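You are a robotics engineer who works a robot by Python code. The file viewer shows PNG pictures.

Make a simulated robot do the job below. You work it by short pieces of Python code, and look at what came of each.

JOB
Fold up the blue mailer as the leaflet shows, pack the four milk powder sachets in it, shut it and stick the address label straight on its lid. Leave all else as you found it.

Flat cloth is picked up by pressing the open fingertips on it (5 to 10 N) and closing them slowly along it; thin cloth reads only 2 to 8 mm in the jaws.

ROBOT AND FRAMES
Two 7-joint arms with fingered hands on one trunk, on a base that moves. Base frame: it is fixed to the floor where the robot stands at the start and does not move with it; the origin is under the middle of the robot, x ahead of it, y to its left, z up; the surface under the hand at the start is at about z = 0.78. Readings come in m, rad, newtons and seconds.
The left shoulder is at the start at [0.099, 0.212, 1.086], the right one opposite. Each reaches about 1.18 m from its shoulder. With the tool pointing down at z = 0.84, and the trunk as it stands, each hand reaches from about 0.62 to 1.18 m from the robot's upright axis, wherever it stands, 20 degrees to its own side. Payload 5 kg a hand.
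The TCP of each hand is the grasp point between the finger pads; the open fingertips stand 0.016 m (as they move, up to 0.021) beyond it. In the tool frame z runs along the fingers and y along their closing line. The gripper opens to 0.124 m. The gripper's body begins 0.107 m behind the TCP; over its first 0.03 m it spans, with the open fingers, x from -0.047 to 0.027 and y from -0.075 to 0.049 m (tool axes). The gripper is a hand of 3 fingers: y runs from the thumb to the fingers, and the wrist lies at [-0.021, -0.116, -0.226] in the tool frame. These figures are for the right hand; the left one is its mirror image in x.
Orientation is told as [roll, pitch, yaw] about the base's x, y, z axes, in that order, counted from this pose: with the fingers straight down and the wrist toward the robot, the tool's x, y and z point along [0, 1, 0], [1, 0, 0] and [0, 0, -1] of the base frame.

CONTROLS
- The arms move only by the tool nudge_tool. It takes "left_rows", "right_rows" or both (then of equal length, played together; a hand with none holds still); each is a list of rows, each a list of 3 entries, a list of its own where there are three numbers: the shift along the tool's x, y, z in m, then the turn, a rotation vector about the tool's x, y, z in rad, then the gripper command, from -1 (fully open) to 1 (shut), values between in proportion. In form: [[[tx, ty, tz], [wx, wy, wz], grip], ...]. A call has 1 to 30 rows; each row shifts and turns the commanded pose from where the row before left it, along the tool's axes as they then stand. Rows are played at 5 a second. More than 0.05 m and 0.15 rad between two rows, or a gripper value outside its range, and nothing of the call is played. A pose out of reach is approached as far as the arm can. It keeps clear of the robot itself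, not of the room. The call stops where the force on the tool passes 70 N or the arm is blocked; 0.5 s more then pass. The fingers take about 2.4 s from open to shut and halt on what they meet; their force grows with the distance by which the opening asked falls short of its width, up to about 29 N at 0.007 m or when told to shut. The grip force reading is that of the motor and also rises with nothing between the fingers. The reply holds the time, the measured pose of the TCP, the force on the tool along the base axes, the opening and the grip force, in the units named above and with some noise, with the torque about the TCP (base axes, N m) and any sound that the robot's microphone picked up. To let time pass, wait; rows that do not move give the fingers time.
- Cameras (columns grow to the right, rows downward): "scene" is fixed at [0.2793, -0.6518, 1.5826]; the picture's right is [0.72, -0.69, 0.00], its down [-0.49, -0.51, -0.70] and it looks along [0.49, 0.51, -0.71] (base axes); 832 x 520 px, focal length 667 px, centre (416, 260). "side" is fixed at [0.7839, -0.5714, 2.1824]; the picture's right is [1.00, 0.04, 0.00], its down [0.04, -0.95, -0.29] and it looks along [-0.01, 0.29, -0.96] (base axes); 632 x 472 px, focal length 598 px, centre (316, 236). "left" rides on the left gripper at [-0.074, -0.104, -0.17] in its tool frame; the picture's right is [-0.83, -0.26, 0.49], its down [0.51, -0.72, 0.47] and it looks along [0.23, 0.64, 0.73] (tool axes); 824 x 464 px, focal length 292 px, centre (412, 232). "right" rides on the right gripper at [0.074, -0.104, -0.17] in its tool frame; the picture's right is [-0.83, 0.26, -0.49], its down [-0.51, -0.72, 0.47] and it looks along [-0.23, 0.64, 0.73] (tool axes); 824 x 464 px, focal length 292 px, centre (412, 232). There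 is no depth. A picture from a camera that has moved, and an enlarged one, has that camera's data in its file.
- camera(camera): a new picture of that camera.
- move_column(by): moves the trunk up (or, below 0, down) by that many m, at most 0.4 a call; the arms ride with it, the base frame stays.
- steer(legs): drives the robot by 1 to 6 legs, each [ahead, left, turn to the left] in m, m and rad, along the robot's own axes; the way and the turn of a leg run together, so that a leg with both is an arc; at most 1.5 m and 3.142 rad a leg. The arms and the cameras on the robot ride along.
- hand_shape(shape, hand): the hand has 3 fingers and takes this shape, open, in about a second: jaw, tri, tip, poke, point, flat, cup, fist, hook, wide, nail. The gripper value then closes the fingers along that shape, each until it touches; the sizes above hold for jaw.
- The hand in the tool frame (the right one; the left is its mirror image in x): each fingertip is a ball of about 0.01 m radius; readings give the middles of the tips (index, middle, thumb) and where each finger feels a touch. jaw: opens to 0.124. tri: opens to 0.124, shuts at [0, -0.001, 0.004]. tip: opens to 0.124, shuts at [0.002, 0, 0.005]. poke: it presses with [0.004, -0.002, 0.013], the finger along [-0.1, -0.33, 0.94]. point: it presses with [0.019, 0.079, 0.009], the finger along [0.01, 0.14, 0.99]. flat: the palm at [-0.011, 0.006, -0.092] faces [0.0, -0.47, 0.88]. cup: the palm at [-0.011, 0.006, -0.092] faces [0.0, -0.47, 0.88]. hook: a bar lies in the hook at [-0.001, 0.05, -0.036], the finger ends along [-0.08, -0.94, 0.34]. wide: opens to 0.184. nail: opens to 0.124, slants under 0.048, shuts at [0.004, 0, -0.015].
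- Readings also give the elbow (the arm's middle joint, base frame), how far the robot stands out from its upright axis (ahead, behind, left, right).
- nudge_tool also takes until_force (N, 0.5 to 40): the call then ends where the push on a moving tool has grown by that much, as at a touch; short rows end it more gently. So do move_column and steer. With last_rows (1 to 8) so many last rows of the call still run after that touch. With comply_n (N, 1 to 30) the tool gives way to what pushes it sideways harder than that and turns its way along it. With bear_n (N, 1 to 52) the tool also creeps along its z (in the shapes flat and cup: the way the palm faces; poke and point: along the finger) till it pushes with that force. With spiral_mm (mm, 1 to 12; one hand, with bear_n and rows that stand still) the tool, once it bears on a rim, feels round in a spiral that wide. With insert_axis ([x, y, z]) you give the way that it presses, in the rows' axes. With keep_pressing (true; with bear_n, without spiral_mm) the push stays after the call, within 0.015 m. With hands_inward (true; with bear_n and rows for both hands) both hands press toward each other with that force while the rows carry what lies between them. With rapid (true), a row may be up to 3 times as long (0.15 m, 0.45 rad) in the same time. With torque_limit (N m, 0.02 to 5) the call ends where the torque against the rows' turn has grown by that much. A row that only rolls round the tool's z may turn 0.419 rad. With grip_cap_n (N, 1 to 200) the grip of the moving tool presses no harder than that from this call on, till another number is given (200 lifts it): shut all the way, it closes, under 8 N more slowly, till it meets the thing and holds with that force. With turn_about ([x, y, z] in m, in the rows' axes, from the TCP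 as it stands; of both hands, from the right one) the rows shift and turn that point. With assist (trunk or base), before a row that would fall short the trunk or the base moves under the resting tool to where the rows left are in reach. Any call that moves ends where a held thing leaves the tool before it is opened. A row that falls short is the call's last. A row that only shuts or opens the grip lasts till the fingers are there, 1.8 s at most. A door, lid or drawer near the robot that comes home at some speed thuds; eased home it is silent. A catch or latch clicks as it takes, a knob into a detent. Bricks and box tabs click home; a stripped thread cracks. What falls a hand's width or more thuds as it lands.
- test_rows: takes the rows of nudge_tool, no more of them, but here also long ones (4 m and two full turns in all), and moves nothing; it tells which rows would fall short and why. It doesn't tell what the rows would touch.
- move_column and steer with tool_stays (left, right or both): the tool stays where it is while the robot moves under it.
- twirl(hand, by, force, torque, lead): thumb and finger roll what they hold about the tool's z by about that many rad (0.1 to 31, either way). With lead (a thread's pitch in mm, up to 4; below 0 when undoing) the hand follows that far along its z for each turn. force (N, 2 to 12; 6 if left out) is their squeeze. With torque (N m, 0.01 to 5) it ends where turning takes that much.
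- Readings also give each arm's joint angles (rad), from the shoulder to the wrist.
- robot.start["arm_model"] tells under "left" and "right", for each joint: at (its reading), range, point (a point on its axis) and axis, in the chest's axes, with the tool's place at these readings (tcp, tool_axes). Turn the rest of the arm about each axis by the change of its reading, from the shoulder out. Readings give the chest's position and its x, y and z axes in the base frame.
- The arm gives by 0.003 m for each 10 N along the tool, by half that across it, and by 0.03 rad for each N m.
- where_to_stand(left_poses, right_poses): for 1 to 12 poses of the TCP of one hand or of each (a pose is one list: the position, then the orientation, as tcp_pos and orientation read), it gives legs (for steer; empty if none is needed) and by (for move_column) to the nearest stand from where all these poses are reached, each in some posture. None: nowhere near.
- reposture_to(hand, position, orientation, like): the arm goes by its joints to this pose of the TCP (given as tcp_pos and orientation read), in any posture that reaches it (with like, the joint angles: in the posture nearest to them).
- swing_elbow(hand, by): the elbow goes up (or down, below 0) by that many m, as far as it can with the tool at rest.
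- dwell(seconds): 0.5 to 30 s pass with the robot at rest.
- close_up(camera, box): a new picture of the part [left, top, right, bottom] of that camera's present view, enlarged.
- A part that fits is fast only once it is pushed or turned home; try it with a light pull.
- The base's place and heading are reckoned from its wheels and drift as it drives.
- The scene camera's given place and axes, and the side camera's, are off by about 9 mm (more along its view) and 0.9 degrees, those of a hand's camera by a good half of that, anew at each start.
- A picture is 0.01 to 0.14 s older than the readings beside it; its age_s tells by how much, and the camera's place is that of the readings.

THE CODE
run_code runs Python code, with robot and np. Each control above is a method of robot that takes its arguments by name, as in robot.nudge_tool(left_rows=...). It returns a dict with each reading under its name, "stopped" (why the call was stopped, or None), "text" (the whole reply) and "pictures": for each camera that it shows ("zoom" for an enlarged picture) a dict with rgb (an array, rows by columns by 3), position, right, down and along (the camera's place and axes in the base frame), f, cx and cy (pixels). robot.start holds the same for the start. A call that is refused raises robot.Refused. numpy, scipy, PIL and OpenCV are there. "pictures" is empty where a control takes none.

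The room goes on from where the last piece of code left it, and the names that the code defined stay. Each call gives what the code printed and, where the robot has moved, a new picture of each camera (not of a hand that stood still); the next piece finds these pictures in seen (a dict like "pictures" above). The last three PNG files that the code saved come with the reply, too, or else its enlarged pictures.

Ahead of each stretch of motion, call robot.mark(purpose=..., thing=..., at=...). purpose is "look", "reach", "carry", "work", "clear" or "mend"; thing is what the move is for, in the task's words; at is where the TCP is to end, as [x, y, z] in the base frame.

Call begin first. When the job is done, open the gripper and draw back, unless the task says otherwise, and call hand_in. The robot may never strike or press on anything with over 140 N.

Request:
begin()

```text
The code runs in /workdir/runs/start0.
clock: 0.0
left_tcp_pos: [0.7476, 0.2234, 0.9796]
left_orientation: [0.0, 0.0, -0.001]
left_ft_force: [-0.5, -0.5, -0.1]
left_wrist_torque: [-0.01, 0.01, 0.0]
left_width: 0.1237
left_finger_force: 0.1
left_shape: jaw
left_fingertips: [[-0.009, 0.0708, 0.0033], [0.0167, 0.0705, 0.0051], [-0.0003, -0.0714, 0.0022]]
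left_joint angles: [1.546, 0.557, -0.36, 2.03, 0.682, -2.011, 0.588]
left_elbow: [0.4446, 0.4576, 0.8601]
right_tcp_pos: [0.5736, -0.3238, 1.009]
right_orientation: [0.002, 0.0, -0.004]
right_ft_force: [0.2, 0.6, 0.4]
right_wrist_torque: [0.02, -0.01, 0.0]
right_width: 0.1235
right_finger_force: 0.0
right_shape: jaw
right_fingertips: [[0.0098, 0.0711, 0.0044], [-0.016, 0.0723, 0.0049], [-0.0005, -0.072, 0.0021]]
right_joint angles: [1.482, 1.222, -0.319, 2.379, -1.881, 1.747, -2.271]
right_elbow: [0.2499, -0.658, 0.9975]
trunk travel left (down, up): [-0.275, 0.288]
robot x, y, heading: [0.0029, 0.0002, 0.002]
stands out: [0.844, 0.297, 0.545, 0.751]
chest position: [0.0827, -0.0014, 1.0977]
chest axes: [[0.8074, 0.0, -0.59], [0.0, 1.0, 0.0], [0.59, 0.0, 0.8074]]
at 0 s; pictures: scene, right, left, side
```

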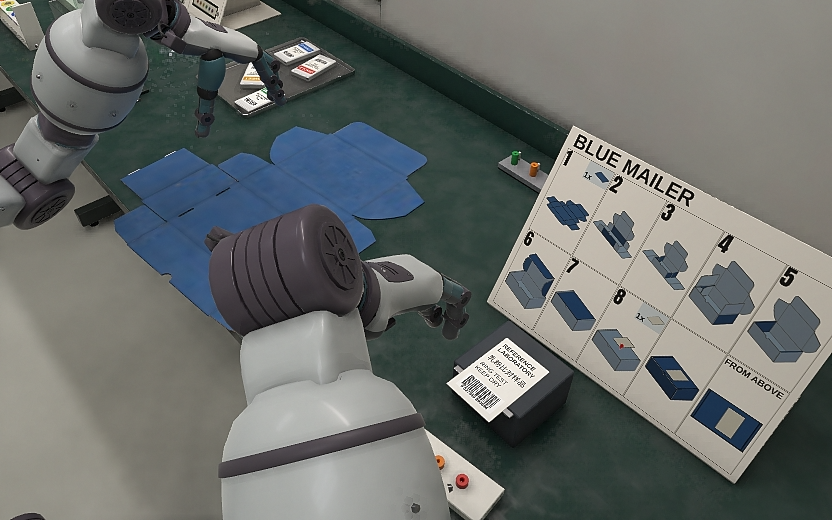

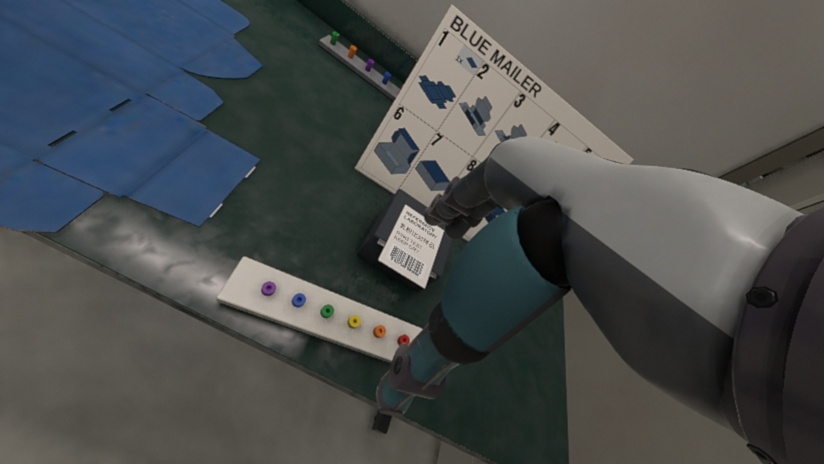

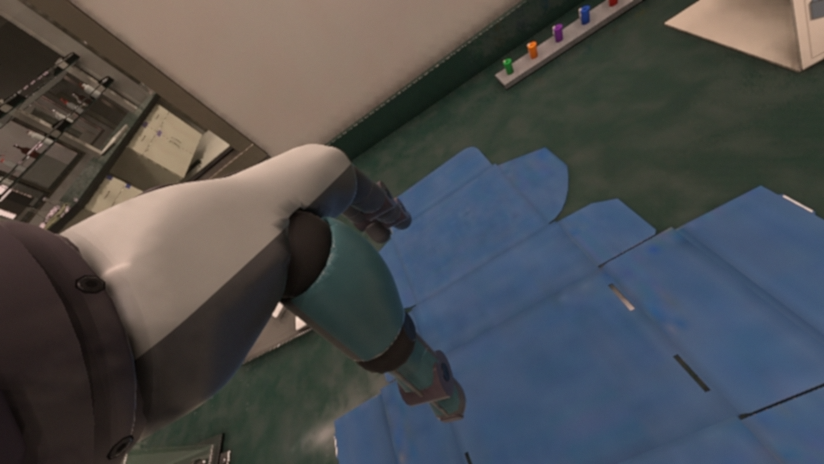

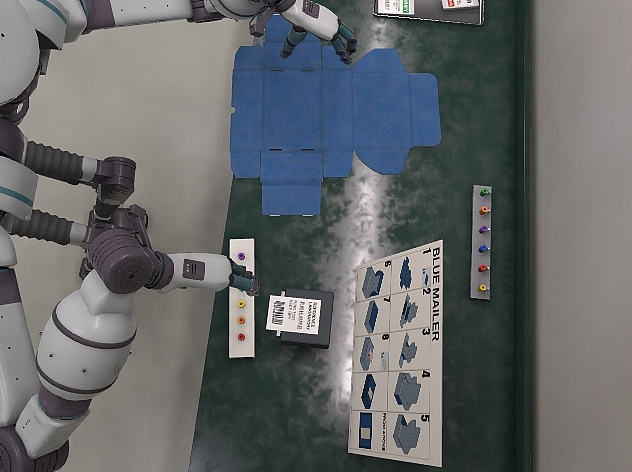

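```python
from PIL import Image
import os, json
print(robot.start.keys())
print(robot.start['text'] if 'text' in robot.start else '')
print(robot.start['arm_model'])
def save(p,name,scale=1):
    im=Image.fromarray(np.asarray(p['rgb']).astype(np.uint8))
    if scale!=1: im=im.resize((int(im.width*scale),int(im.height*scale)),Image.LANCZOS)
    im.save(name)
r=robot.close_up(camera='scene',box=[480,120,832,490])
print(r['text']); save(r['pictures']['zoom'],'z1.png')
r=robot.close_up(camera='scene',box=[520,140,700,300])
save(r['pictures']['zoom'],'z2.png')
r=robot.close_up(camera='scene',box=[670,230,832,390])
save(r['pictures']['zoom'],'z3.png')
```

```text
dict_keys(['stopped', 'text', 'clock', 'left_tcp_pos', 'left_orientation', 'left_ft_force', 'left_wrist_torque', 'left_width', 'left_finger_force', 'left_shape', 'left_fingertips', 'left_joint angles', 'left_elbow', 'right_tcp_pos', 'right_orientation', 'right_ft_force', 'right_wrist_torque', 'right_width', 'right_finger_force', 'right_shape', 'right_fingertips', 'right_joint angles', 'right_elbow', 'trunk travel left (down, up)', 'robot x, y, heading', 'stands out', 'chest position', 'chest axes', 'pictures', 'arm_model'])
clock: 0.0
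left_tcp_pos: [0.7476, 0.2234, 0.9796]
left_orientation: [0.0, 0.0, -0.001]
left_ft_force: [-0.5, -0.5, -0.1]
left_wrist_torque: [-0.01, 0.01, 0.0]
left_width: 0.1237
left_finger_force: 0.1
left_shape: jaw
left_fingertips: [[-0.009, 0.0708, 0.0033], [0.0167, 0.0705, 0.0051], [-0.0003, -0.0714, 0.0022]]
left_joint angles: [1.546, 0.557, -0.36, 2.03, 0.682, -2.011, 0.588]
left_elbow: [0.4446, 0.4576, 0.8601]
right_tcp_pos: [0.5736, -0.3238, 1.009]
right_orientation: [0.002, 0.0, -0.004]
right_ft_force: [0.2, 0.6, 0.4]
right_wrist_torque: [0.02, -0.01, 0.0]
right_width: 0.1235
right_finger_force: 0.0
right_shape: jaw
right_fingertips: [[0.0098, 0.0711, 0.0044], [-0.016, 0.0723, 0.0049], [-0.0005, -0.072, 0.0021]]
right_joint angles: [1.482, 1.222, -0.319, 2.379, -1.881, 1.747, -2.271]
right_elbow: [0.2499, -0.658, 0.9975]
trunk travel left (down, up): [-0.275, 0.288]
robot x, y, heading: [0.0029, 0.0002, 0.002]
stands out: [0.844, 0.297, 0.545, 0.751]
chest position: [0.0827, -0.0014, 1.0977]
chest axes: [[0.8074, 0.0, -0.59], [0.0, 1.0, 0.0], [0.59, 0.0, 0.8074]]
{'left': {'at': [1.54636, 0.55746, -0.35954, 2.02982, 0.6826, -2.00975, 0.588], 'range': [[-1.15192, 2.96706], [-0.40143, 2.56563], [-2.56563, 2.56563], [0.03491, 2.51327], [-2.86234, 2.86234], [-2.00713, 2.00713], [-3.00197, 3.00197]], 'point': [[0.02, 0.1279, 0.0], [0.02, 0.2117, 0.0], [0.1417, 0.2877, -0.003], [0.4333, 0.4541, 0.0235], [0.4373, 0.3954, 0.1569], [0.3807, 0.2447, 0.4104], [0.4333, 0.2447, 0.3944]], 'axis': [[0.0, -1.0, 0.0], [0.0245, 0.0, 0.9997], [-0.8483, -0.5291, 0.0208], [0.4865, -0.7943, -0.3639], [0.1885, 0.5021, -0.844], [-0.1607, -0.8321, -0.5309], [-0.9571, 0.0, 0.2898]], 'slides': [False, False, False, False, False, False, False], 'tcp': [0.6072, 0.2233, 0.2966], 'tool_axes': [[0.0, 1.0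, 0.0], [0.8074, 0.0, 0.59], [0.59, 0.0, -0.8074]]}, 'right': {'at': [1.48126, 1.22191, -0.31992, 2.37836, -1.88199, 1.74673, -2.27032], 'range': [[-1.15192, 2.96706], [-0.40143, 2.56563], [-2.56563, 2.56563], [0.03491, 2.51327], [-2.86234, 2.86234], [-2.00713, 2.00713], [-3.00197, 3.00197]], 'point': [[0.02, -0.128, 0.0], [0.02, -0.2117, 0.0], [0.0689, -0.3466, -0.0044], [0.1965, -0.6574, 0.0184], [0.2171, -0.5715, 0.1344], [0.2219, -0.3453, 0.3318], [0.2746, -0.3453, 0.3158]], 'axis': [[0.0, -1.0, 0.0], [-0.0894, 0.0, -0.996], [0.3405, -0.9397, -0.0306], [-0.8603, -0.3246, 0.393], [0.0161, 0.7534, 0.6574], [-0.2215, 0.6438, -0.7324], [0.9571, -0.0002, -0.2896]], 'slides': [False, False, False, False, False, False, False], 'tcp': [0.4485, -0.324, 0.218], 'tool_axes': [[0.0002, 1.0, 0.0], [0.8073, -0.0001, 0.5901], [0.5901, -0.0001, -0.8073]]}}
1.41 times; it has an f, cx and cy of its own
at 0 s; pictures: z1.png, z2.png, z3.png
```

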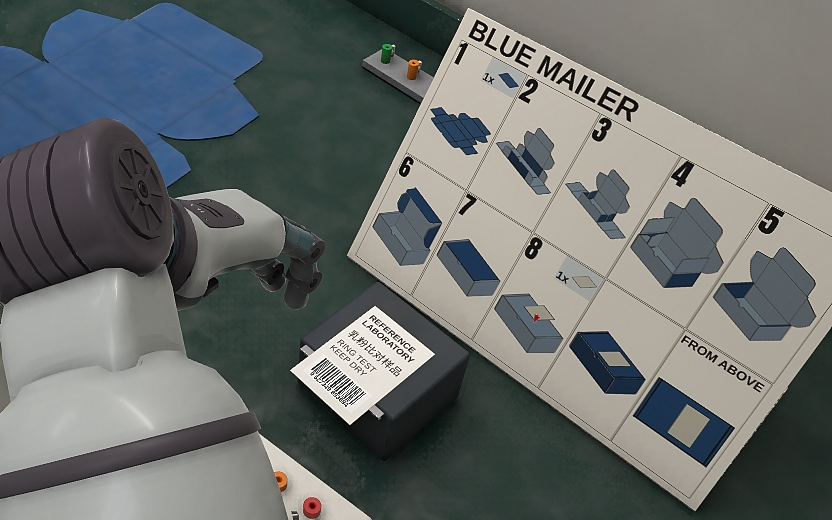

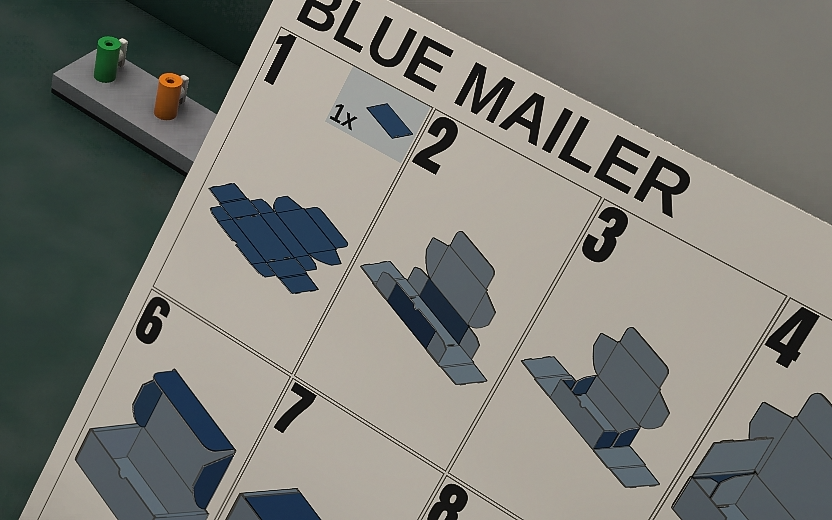

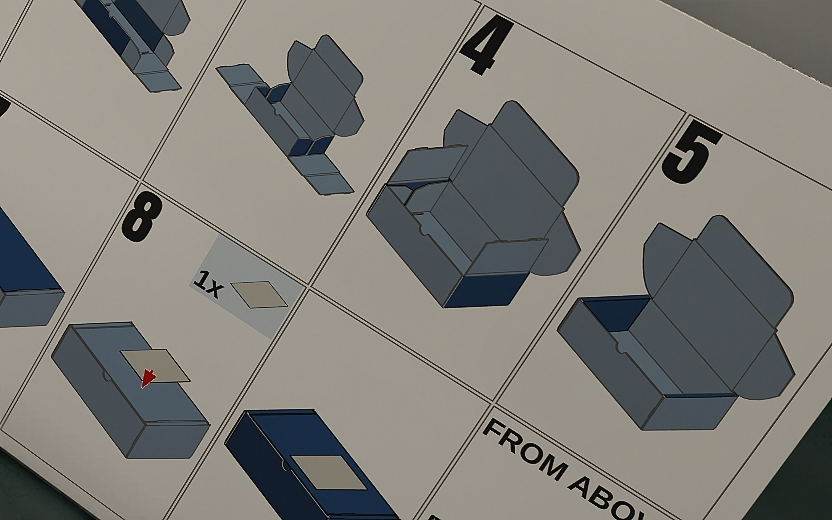

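```python
def zoom(cam,box,name):
    r=robot.close_up(camera=cam,box=[int(b) for b in box]); p=r['pictures']['zoom']; save(p,name); return p
zoom('scene',[580,200,700,300],'z1.png')
zoom('scene',[680,250,830,370],'z2.png')
zoom('scene',[490,240,650,380],'z3.png')
```

```text
at 0 s; pictures: z1.png, z2.png, z3.png
```

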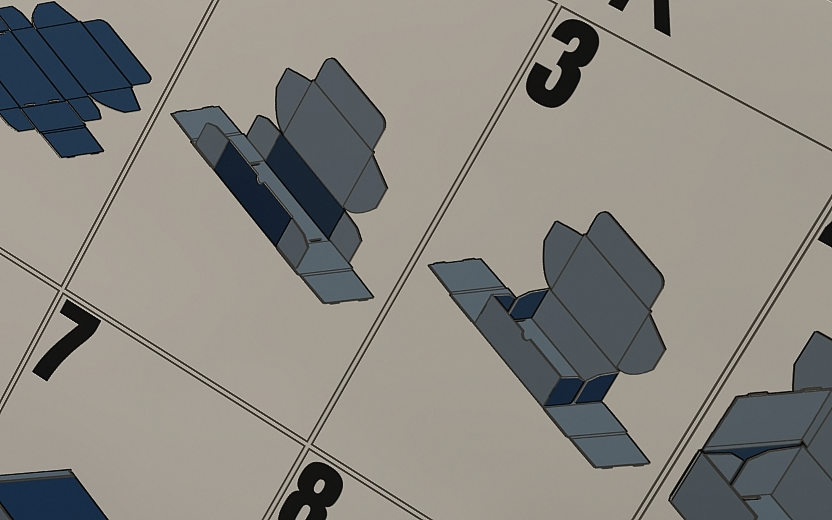

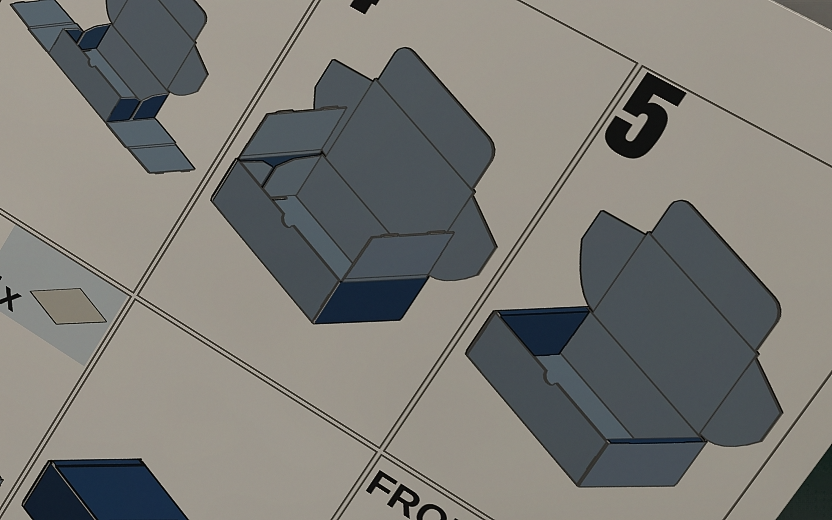

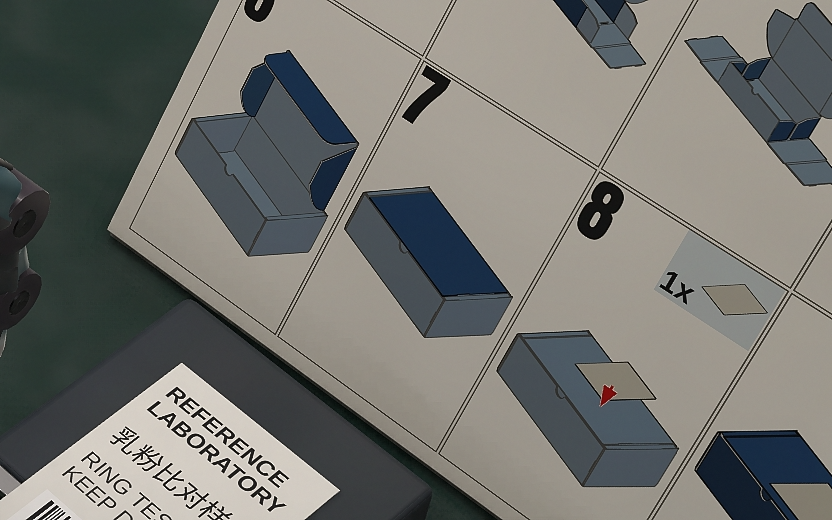

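```python
zoom('scene',[630,330,790,470],'z1.png')
pb=zoom('side',[200,0,480,225],'z2.png')
zoom('side',[340,230,460,472],'z3.png')
```

```text
at 0 s; pictures: z1.png, z2.png, z3.png
```

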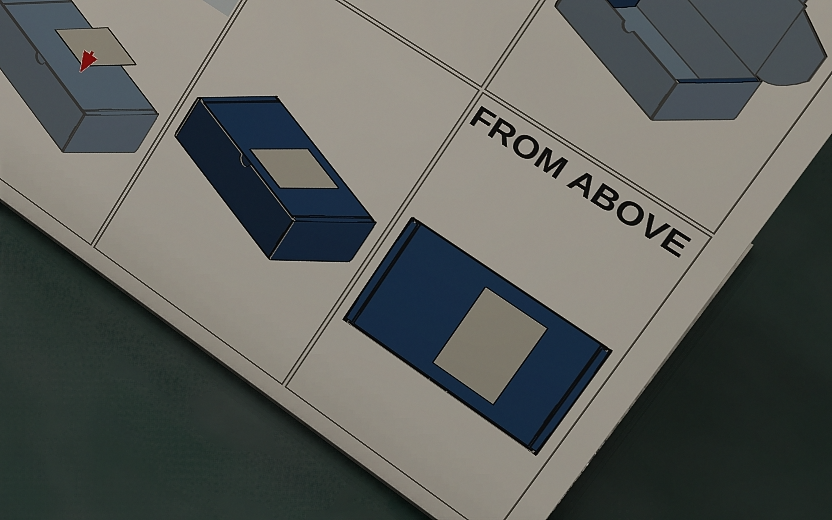

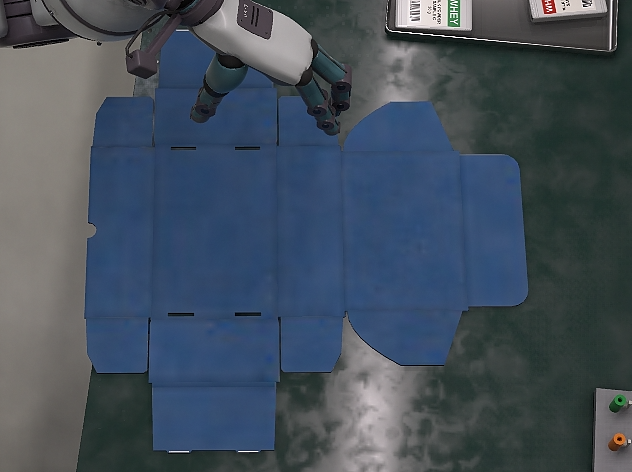

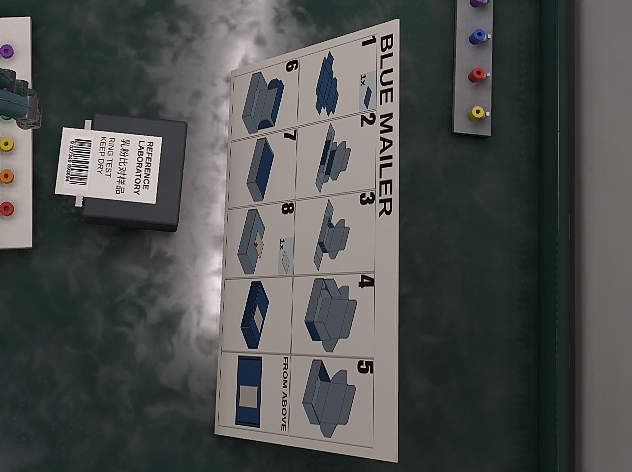

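```python
P0=robot.start['pictures']
for k,p in P0.items(): print(k,{a:(np.round(b,4).tolist() if a!='rgb' else b.shape) for a,b in p.items()})
zA=zoom('side',[220,20,340,110],'z1.png')
zB=zoom('side',[220,130,340,220],'z2.png')
zC=zoom('scene',[200,20,370,130],'z3.png')
for p in (pb,zA,zB): print({a:(np.round(b,4).tolist() if a!='rgb' else b.shape) for a,b in p.items()})
```

```text
scene {'position': [0.2793, -0.6518, 1.5826], 'right': [0.7205, -0.6934, 0.0], 'down': [-0.4936, -0.5129, -0.7023], 'along': [0.487, 0.506, -0.7118], 'f': 667.0, 'cx': 416.0, 'cy': 260.0, 'age_s': 0.055, 'rgb': (520, 832, 3)}
right {'position': [0.4707, -0.2496, 1.1792], 'right': [0.2599, -0.8303, 0.493], 'down': [-0.7215, -0.5064, -0.4723], 'along': [0.6418, -0.2329, -0.7306], 'f': 291.8, 'cx': 412.0, 'cy': 232.0, 'age_s': 0.024, 'rgb': (464, 824, 3)}
left {'position': [0.6437, 0.1502, 1.1496], 'right': [-0.2614, -0.8298, -0.493], 'down': [-0.7217, 0.5072, -0.4711], 'along': [0.641, 0.2327, -0.7315], 'f': 291.8, 'cx': 412.0, 'cy': 232.0, 'age_s': 0.029, 'rgb': (464, 824, 3)}
side {'position': [0.7839, -0.5714, 2.1824], 'right': [0.9991, 0.0425, 0.0], 'down': [0.0406, -0.9548, -0.2945], 'along': [-0.0125, 0.2942, -0.9557], 'f': 598.3, 'cx': 316.0, 'cy': 236.0, 'age_s': 0.074, 'rgb': (472, 632, 3)}
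{'position': [0.7839, -0.5714, 2.1824], 'right': [0.9991, 0.0425, 0.0], 'down': [0.0406, -0.9548, -0.2945], 'along': [-0.0125, 0.2942, -0.9557], 'f': 1255.2, 'cx': 265.7, 'cy': 495.1, 'age_s': 0.074, 'rgb': (472, 632, 3)}
{'position': [0.7839, -0.5714, 2.1824], 'right': [0.9991, 0.0425, 0.0], 'down': [0.0406, -0.9548, -0.2945], 'along': [-0.0125, 0.2942, -0.9557], 'f': 3137.9, 'cx': 504.8, 'cy': 1132.8, 'age_s': 0.074, 'rgb': (472, 632, 3)}
{'position': [0.7839, -0.5714, 2.1824], 'right': [0.9991, 0.0425, 0.0], 'down': [0.0406, -0.9548, -0.2945], 'along': [-0.0125, 0.2942, -0.9557], 'f': 3137.9, 'cx': 504.8, 'cy': 555.9, 'age_s': 0.074, 'rgb': (472, 632, 3)}
at 0 s; pictures: z1.png, z2.png, z3.png
```

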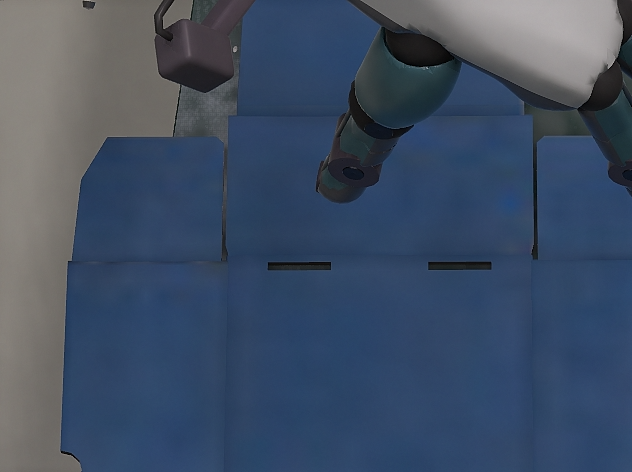

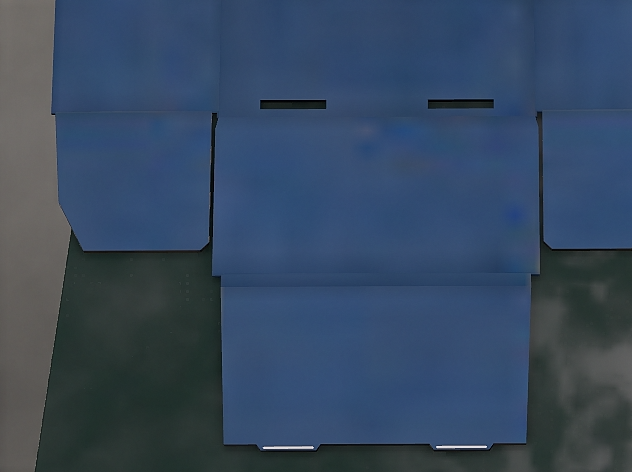

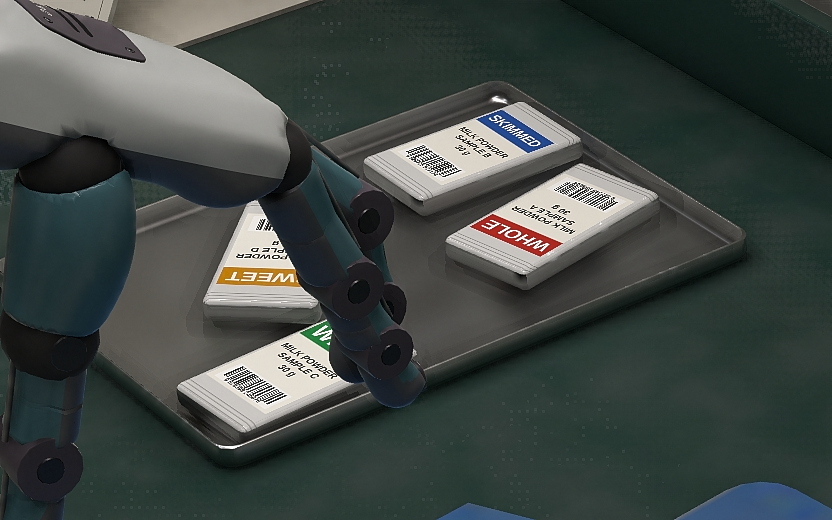

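```python
np.set_printoptions(precision=4,suppress=True,linewidth=160)
def ray(p,u,v):
    d=np.array(p['along'])+np.array(p['right'])*(u-p['cx'])/p['f']+np.array(p['down'])*(v-p['cy'])/p['f']
    return np.array(p['position'],float),d/np.linalg.norm(d)
def onz(p,u,v,z=0.78):
    o,d=ray(p,u,v); return o+d*(z-o[2])/d[2]
def proj(p,X):
    q=np.array(X,float)-np.array(p['position'])
    w=q@np.array(p['along'])
    return np.array([p['cx']+p['f']*(q@np.array(p['right']))/w,p['cy']+p['f']*(q@np.array(p['down']))/w])
def tri(obs):
    A=np.zeros((3,3));b=np.zeros(3)
    for p,u,v in obs:
        o,d=ray(p,u,v);M=np.eye(3)-np.outer(d,d);A+=M;b+=M@o
    X=np.linalg.solve(A,b)
    return X,[np.linalg.norm(np.cross(X-ray(p,u,v)[0],ray(p,u,v)[1])) for p,u,v in obs]
for n,p,u,v in [('front wall top-left corner (left side)',zA,68,262),('base front-left',zA,226,261),('base back-left',zA,535,260),
  ('ear FL tip',zA,106,138),('ear FL tip2',zA,220,137),('sidewall L top front',zA,229,116),('sidewall L top back',zA,532,115),
  ('slotL1a',zA,268,266),('slotL1b',zA,331,266),('slotL2a',zA,428,265),('slotL2b',zA,491,265),
  ('front wall top right',zB,52,114),('base front right',zB,215,113),('base back right',zB,539,112),('ear FR',zB,83,250),('ear FR2',zB,203,250),
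  ('side R top front',zB,212,275),('side R top back',zB,540,273),('roll R front',zB,221,286),('roll R back',zB,531,285),('inner R end front',zB,224,444),('inner R end back',zB,527,443),('tab',zB,288,450),
  ('slotR1a',zB,260,104),('slotR1b',zB,326,104),('slotR2a',zB,428,104),('slotR2b',zB,494,104),
  ('table edge',zB,35,471),('table edge',zB,71,232),('table edge',zA,173,136),('table edge',zA,180,86),
  ('lid hinge L',pb,342,150),('lid hinge R',pb,346,312),('lid front L',pb,459,153),('lid front R',pb,464,309),('flap tip',pb,523,230),('wingL',pb,430,101),('wingL',pb,392,101),('wingR',pb,445,365),('wingR',pb,402,365),('notch',pb,96,230)]:
    print(n,onz(p,u,v,0.783))
```

```text
front wall top-left corner (left side) [0.5232 0.3145 0.783 ]
base front-left [0.6037 0.3185 0.783 ]
base back-left [0.7612 0.3258 0.783 ]
ear FL tip [0.5367 0.3885 0.783 ]
ear FL tip2 [0.5955 0.3916 0.783 ]
sidewall L top front [0.5993 0.4044 0.783 ]
sidewall L top back [0.7562 0.4117 0.783 ]
slotL1a [0.6253 0.3165 0.783 ]
slotL1b [0.6574 0.3178 0.783 ]
slotL2a [0.7068 0.3205 0.783 ]
slotL2b [0.7389 0.3219 0.783 ]
front wall top right [0.5353 0.0754 0.783 ]
base front right [0.6147 0.0793 0.783 ]
base back right [0.7726 0.0865 0.783 ]
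ear FR [0.5563 0.0046 0.783 ]
ear FR2 [0.614  0.0071 0.783 ]
side R top front [ 0.6192 -0.0057  0.783 ]
side R top back [0.7764 0.0021 0.783 ]
roll R front [ 0.6239 -0.0111  0.783 ]
roll R back [ 0.7724 -0.0043  0.783 ]
inner R end front [ 0.6309 -0.091   0.783 ]
inner R end back [ 0.7737 -0.0845  0.783 ]
tab [ 0.6612 -0.0928  0.783 ]
slotR1a [0.6364 0.085  0.783 ]
slotR1b [0.6686 0.0864 0.783 ]
slotR2a [0.7183 0.0885 0.783 ]
slotR2b [0.7505 0.0899 0.783 ]
table edge [ 0.5429 -0.1082  0.783 ]
table edge [0.5498 0.0137 0.783 ]
table edge [0.5712 0.3912 0.783 ]
table edge [0.5726 0.4214 0.783 ]
lid hinge L [0.8432 0.3234 0.783 ]
lid hinge R [0.8537 0.0974 0.783 ]
lid front L [0.9922 0.3253 0.783 ]
lid front R [0.9977 0.1075 0.783 ]
flap tip [1.0717 0.2189 0.783 ]
wingL [0.955  0.4005 0.783 ]
wingL [0.9059 0.3984 0.783 ]
wingR [0.9745 0.0325 0.783 ]
wingR [0.9227 0.0303 0.783 ]
notch [0.5393 0.1962 0.783 ]
at 0 s; pictures: none, as the robot has not moved
```

```python
zL=zoom('left',[440,130,824,464],'z1.png')
zR=zoom('right',[0,0,300,260],'z2.png')
zS=zoom('scene',[100,100,440,340],'z3.png')
```

```text
at 0 s; pictures: z1.png, z2.png, z3.png
```

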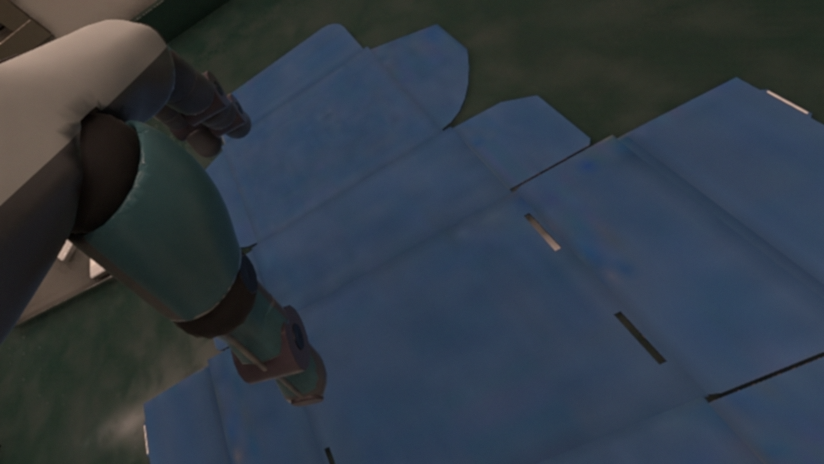

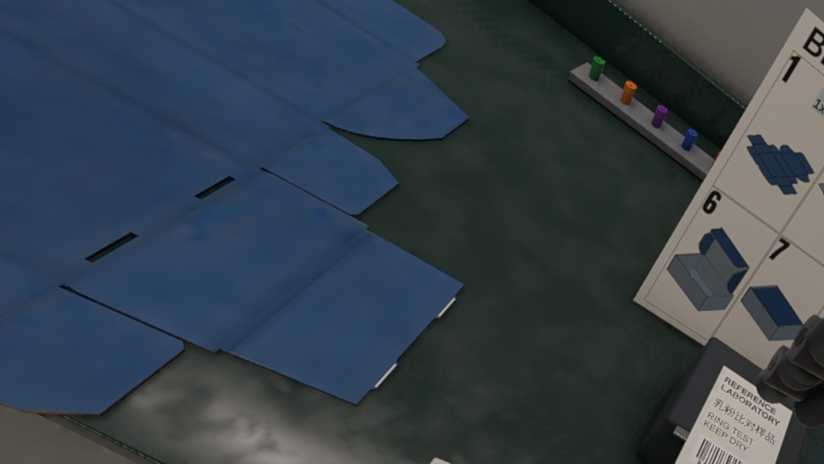

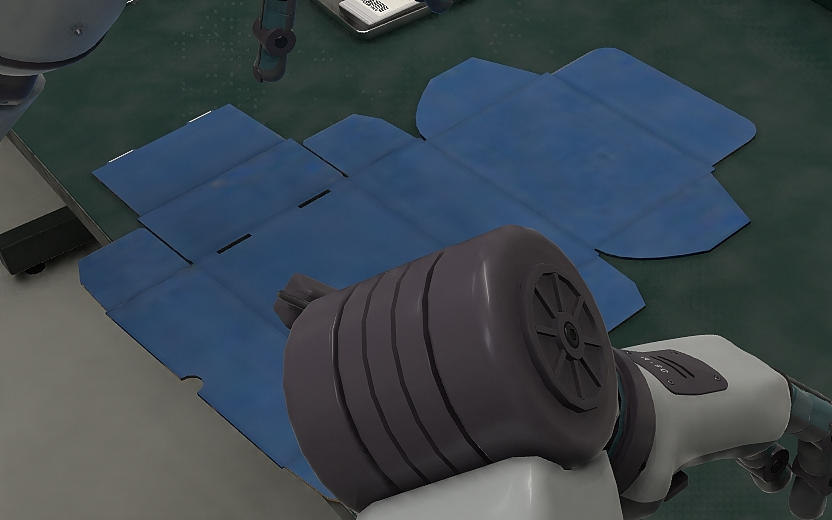

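```python
feat={
 'base front-right':[(zB,215,113),(zR,62,287),(zL,708,400)],
 'base back-right':[(zB,539,112),(zR,261,169),(zL,512,190)],
 'slotR1a':[(zB,260,104),(zR,88,260),(zL,663,362)],
 'slotR1b':[(zB,326,104),(zR,135,234),(zL,618,314)],
 'slotR2a':[(zB,428,104),(zR,198,197),(zL,557,249)],
 'slotR2b':[(zB,494,104),(zR,233,178),(zL,527,214)],
 'innerR back':[(zB,527,443),(zR,464,285),(zL,736,78)],
 'innerR front':[(zB,224,444),(zR,357,404)],
 'wingR':[(pb,445,365),(zR,469,118),(zL,437,25),(zS,751,221)],
 'lid hinge R':[(pb,346,312),(zR,322,121),(zL,445,128),(zS,596,250)],
 'slotL1a':[(zA,268,266),(zS,219,252)],
 'slotL1b':[(zA,331,266),(zS,250,235)],
 'slotL2a':[(zA,428,265),(zS,299,207)],
 'slotL2b':[(zA,491,265),(zS,329,190)],
 'base front-left':[(zA,226,261),(zS,192,263)],
 'base back-left':[(zA,535,260),(zS,347,177)],
}
for k,o in feat.items():
    print(k,[onz(p,u,v,0.783)[:2] for p,u,v in o],tri(o)[0],np.round(tri(o)[1],4))
```

```text
base front-right [array([0.6147, 0.0793]), array([0.6231, 0.0553]), array([0.6176, 0.0628])] [0.619  0.0649 0.7876] [0.0116 0.0113 0.0015]
base back-right [array([0.7726, 0.0865]), array([0.7788, 0.0655]), array([0.7722, 0.0706])] [0.7736 0.0726 0.7882] [0.0104 0.0099 0.0033]
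slotR1a [array([0.6364, 0.085 ]), array([0.6458, 0.0627]), array([0.6396, 0.068 ])] [0.6408 0.0702 0.7895] [0.0111 0.011  0.0013]
slotR1b [array([0.6686, 0.0864]), array([0.6771, 0.0641]), array([0.6698, 0.0699])] [0.6717 0.0718 0.7891] [0.0108 0.011  0.0024]
slotR2a [array([0.7183, 0.0885]), array([0.727 , 0.0677]), array([0.7193, 0.0731])] [0.7208 0.0746 0.789 ] [0.0102 0.0106 0.0028]
slotR2b [array([0.7505, 0.0899]), array([0.7575, 0.0688]), array([0.7504, 0.0735])] [0.7519 0.0756 0.7889] [0.0104 0.0101 0.0032]
innerR back [array([ 0.7737, -0.0845]), array([ 0.7826, -0.1016]), array([ 0.7737, -0.0964])] [ 0.7746 -0.0949  0.7894] [0.0078 0.0095 0.0035]
innerR front [array([ 0.6309, -0.091 ]), array([ 0.642 , -0.1102])] [ 0.6337 -0.1082  0.8048] [0.0091 0.0091]
wingR [array([0.9745, 0.0325]), array([0.9805, 0.0164]), array([0.9692, 0.0195]), array([0.9419, 0.0138])] [0.9676 0.0221 0.7819] [0.0118 0.0125 0.0031 0.0192]
lid hinge R [array([0.8537, 0.0974]), array([0.8601, 0.0794]), array([0.8522, 0.0807]), array([0.823 , 0.0767])] [0.8482 0.0851 0.7824] [0.0125 0.0126 0.0056 0.0206]
slotL1a [array([0.6253, 0.3165]), array([0.5957, 0.292 ])] [0.6177 0.3521 0.73  ] [0.0022 0.0022]
slotL1b [array([0.6574, 0.3178]), array([0.6255, 0.2932])] [0.6506 0.3553 0.7279] [0.0026 0.0026]
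slotL2a [array([0.7068, 0.3205]), array([0.675 , 0.2963])] [0.7023 0.3565 0.7299] [0.0023 0.0023]
slotL2b [array([0.7389, 0.3219]), array([0.7063, 0.2981])] [0.7356 0.358  0.7301] [0.0025 0.0025]
base front-left [array([0.6037, 0.3185]), array([0.5727, 0.2953])] [0.5943 0.3561 0.7285] [0.0033 0.0033]
base back-left [array([0.7612, 0.3258]), array([0.7276, 0.3025])] [0.7585 0.3625 0.7299] [0.0029 0.0029]
at 0 s; pictures: none, as the robot has not moved
```

```python
s1=zoom('scene',[330,140,450,240],'z1.png')
s2=zoom('scene',[105,130,245,230],'z2.png')
s3=zoom('right',[130,120,290,240],'z3.png')
```

```text
at 0 s; pictures: z1.png, z2.png, z3.png
```

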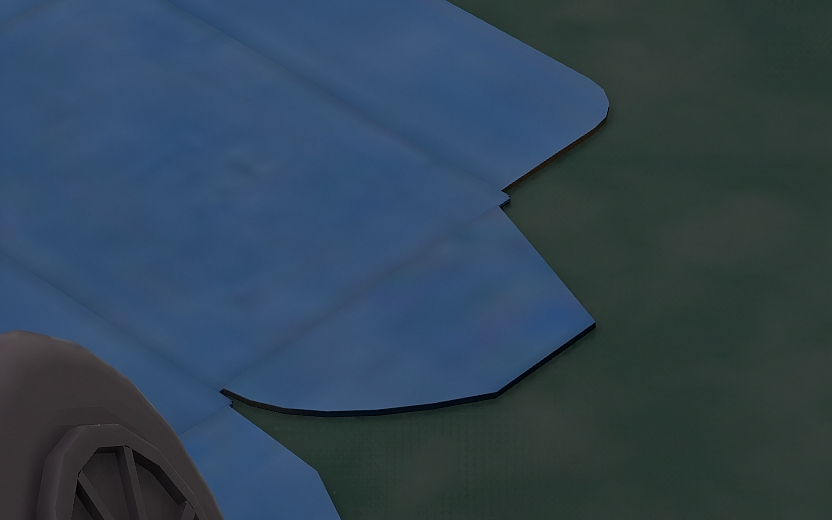

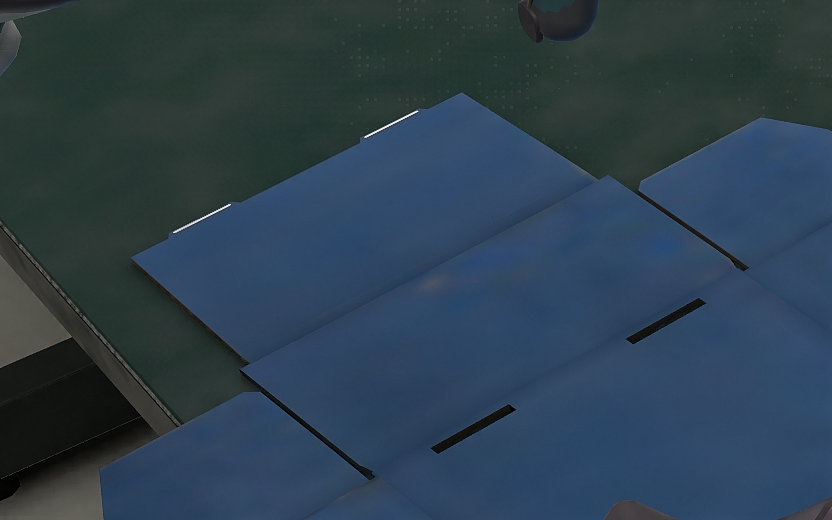

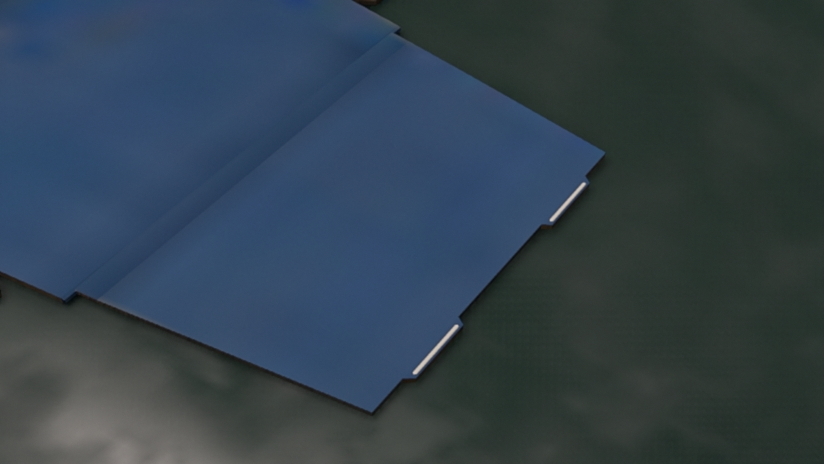

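```python
from scipy.spatial.transform import Rotation as Rot
from PIL import ImageDraw
R0=np.array([[0,1,0],[1,0,0],[0,0,-1]],float).T  # columns: tool axes in base
def o2R(o): return Rot.from_euler('xyz',o).as_matrix()@R0
def R2o(R): return Rot.from_matrix(R@R0.T).as_euler('xyz')
def tips(r,h):
    return np.array(r[h+'_tcp_pos'])+np.array(r[h+'_fingertips'])@o2R(r[h+'_orientation']).T
S=robot.start
print(tips(S,'left'),tips(S,'right'))
def draw(p,name,pts=(),lines=(),rad=None,scale=1,col=(255,0,0)):
    im=Image.fromarray(np.asarray(p['rgb']).astype(np.uint8))
    if scale!=1: im=im.resize((int(im.width*scale),int(im.height*scale)),Image.LANCZOS)
    d=ImageDraw.Draw(im)
    for X in pts:
        u,v=proj(p,X)*scale
        rr=3 if rad is None else scale*rad*p['f']/((np.array(X)-p['position'])@np.array(p['along']))
        d.ellipse([u-rr,v-rr,u+rr,v+rr],outline=col)
        d.point([u,v],fill=col)
    for L in lines:
        d.line([tuple(proj(p,X)*scale) for X in L],fill=(255,255,0))
    im.save(name)
t1=zoom('side',[270,10,375,88],'z1.png'); draw(t1,'z1.png',tips(S,'left'),rad=0.01)
t2=zoom('scene',[175,60,315,148],'z2.png'); draw(t2,'z2.png',tips(S,'left'),rad=0.01)
t3=zoom('scene',[380,270,520,358],'z3.png'); draw(t3,'z3.png',tips(S,'right'),rad=0.01)
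```

```text
[[0.8184 0.2143 0.9763]
 [0.8181 0.24   0.9745]
 [0.6762 0.2232 0.9774]] [[ 0.6447 -0.3143  1.0046]
 [ 0.6458 -0.3401  1.0041]
 [ 0.5016 -0.324   1.0069]]
at 0 s; pictures: z1.png, z2.png, z3.png
```

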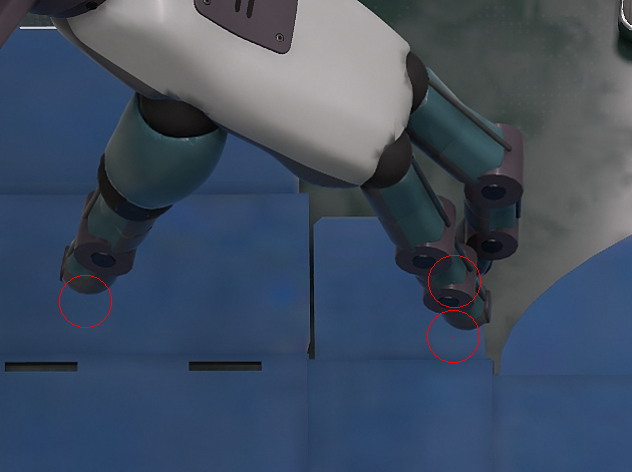

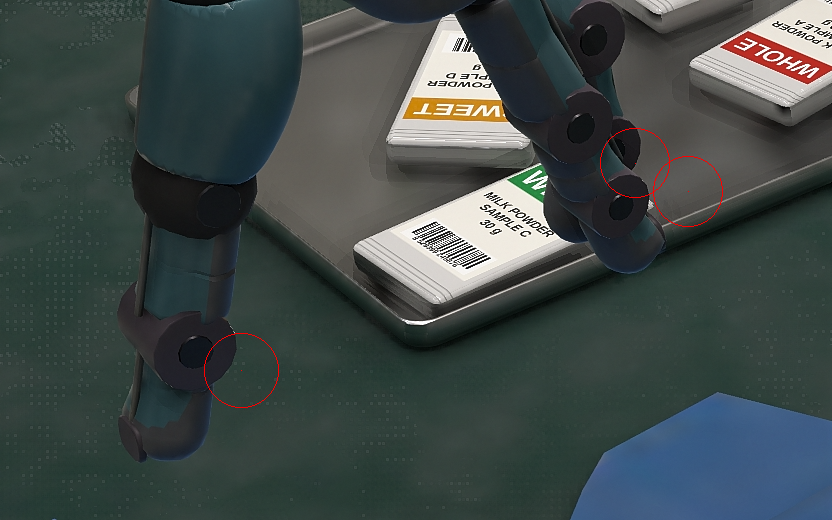

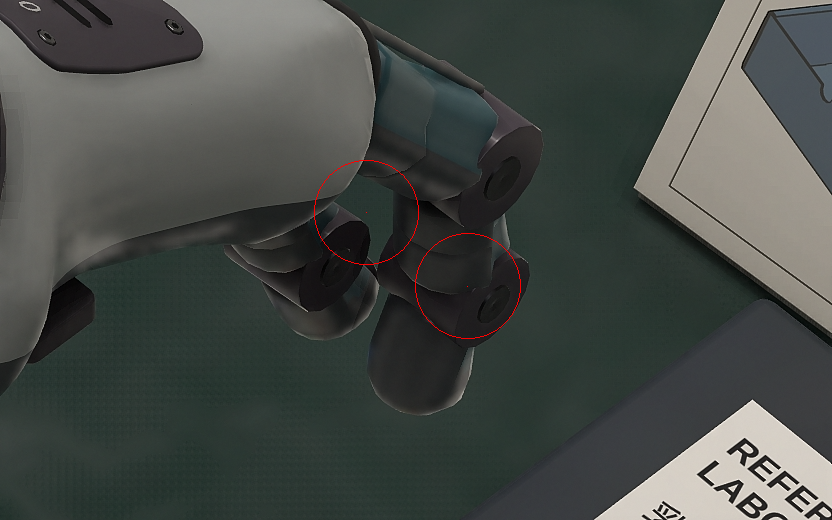

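```python
l1=zoom('side',[250,275,355,355],'z1.png')
l2=zoom('scene',[430,310,590,450],'z2.png')
l3=zoom('right',[330,180,490,300],'z3.png')
```

```text
at 0 s; pictures: z1.png, z2.png, z3.png
```

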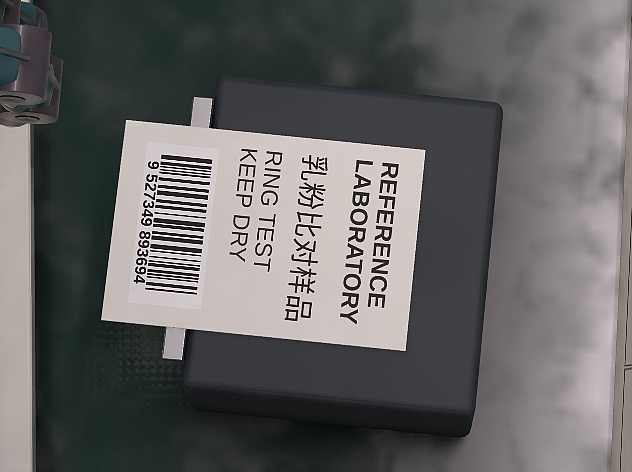

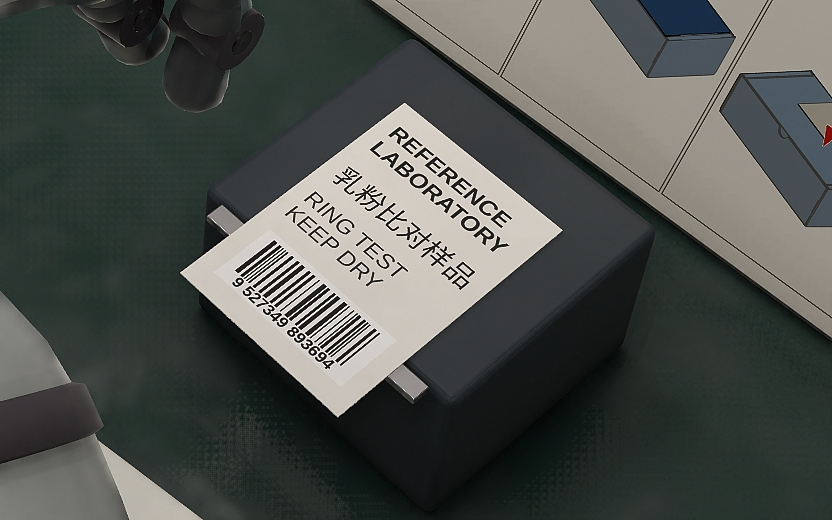

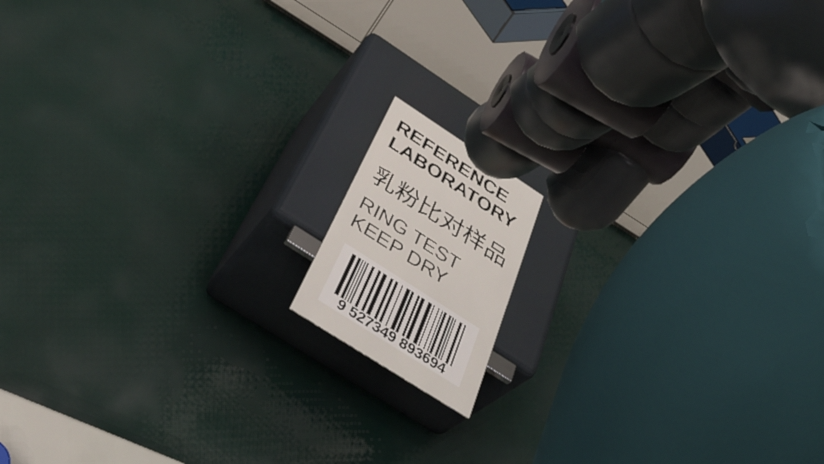

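```python
m1=zoom('side',[340,170,500,290],'z1.png')
m2=zoom('scene',[480,115,620,202],'z2.png')
m3=zoom('left',[480,0,824,194],'z3.png')
```

```text
at 0 s; pictures: z1.png, z2.png, z3.png
```

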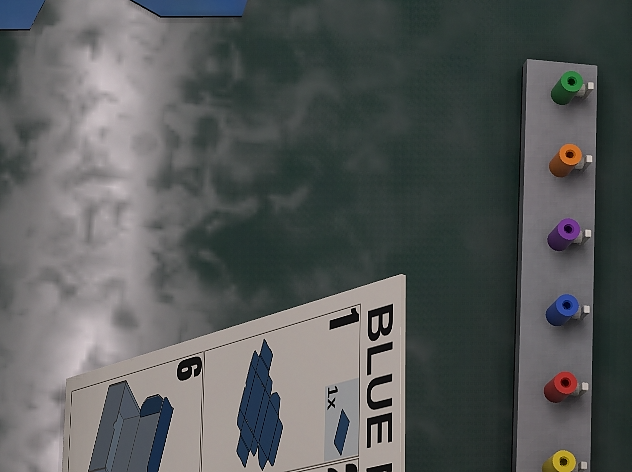

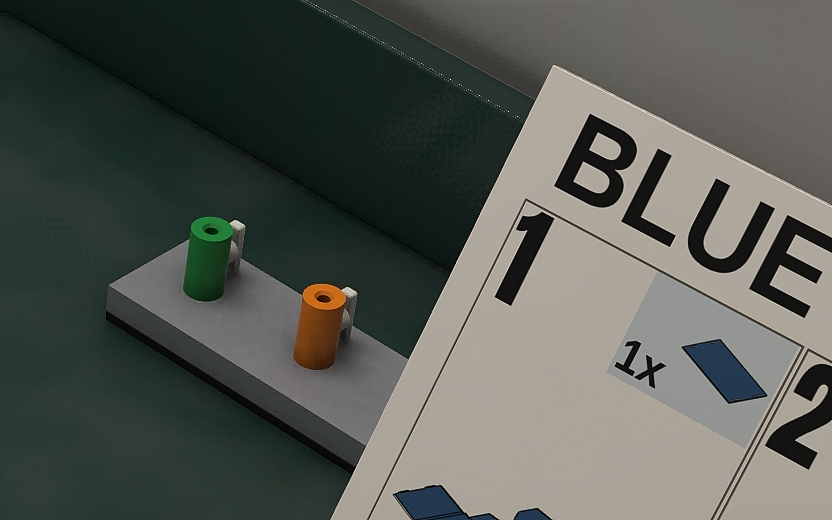

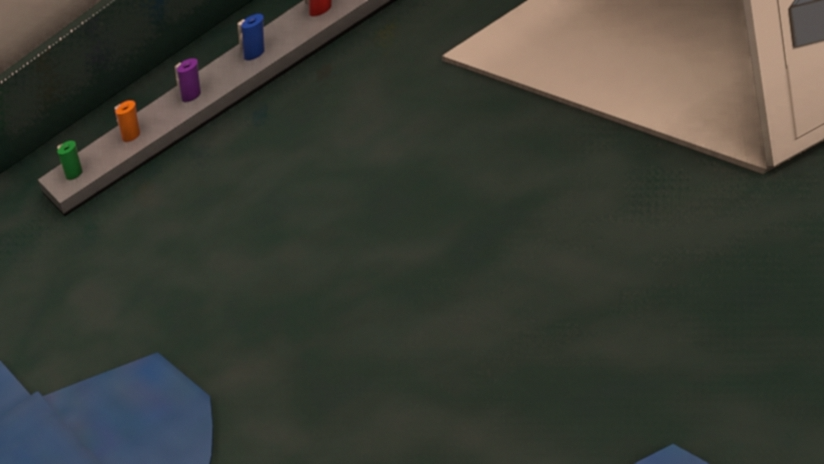

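```python
m4=zoom('side',[330,35,470,185],'z1.png')
m5=zoom('scene',[255,110,435,225],'z2.png')
m6=zoom('right',[300,0,480,180],'z3.png')
```

```text
at 0 s; pictures: z1.png, z2.png, z3.png
```

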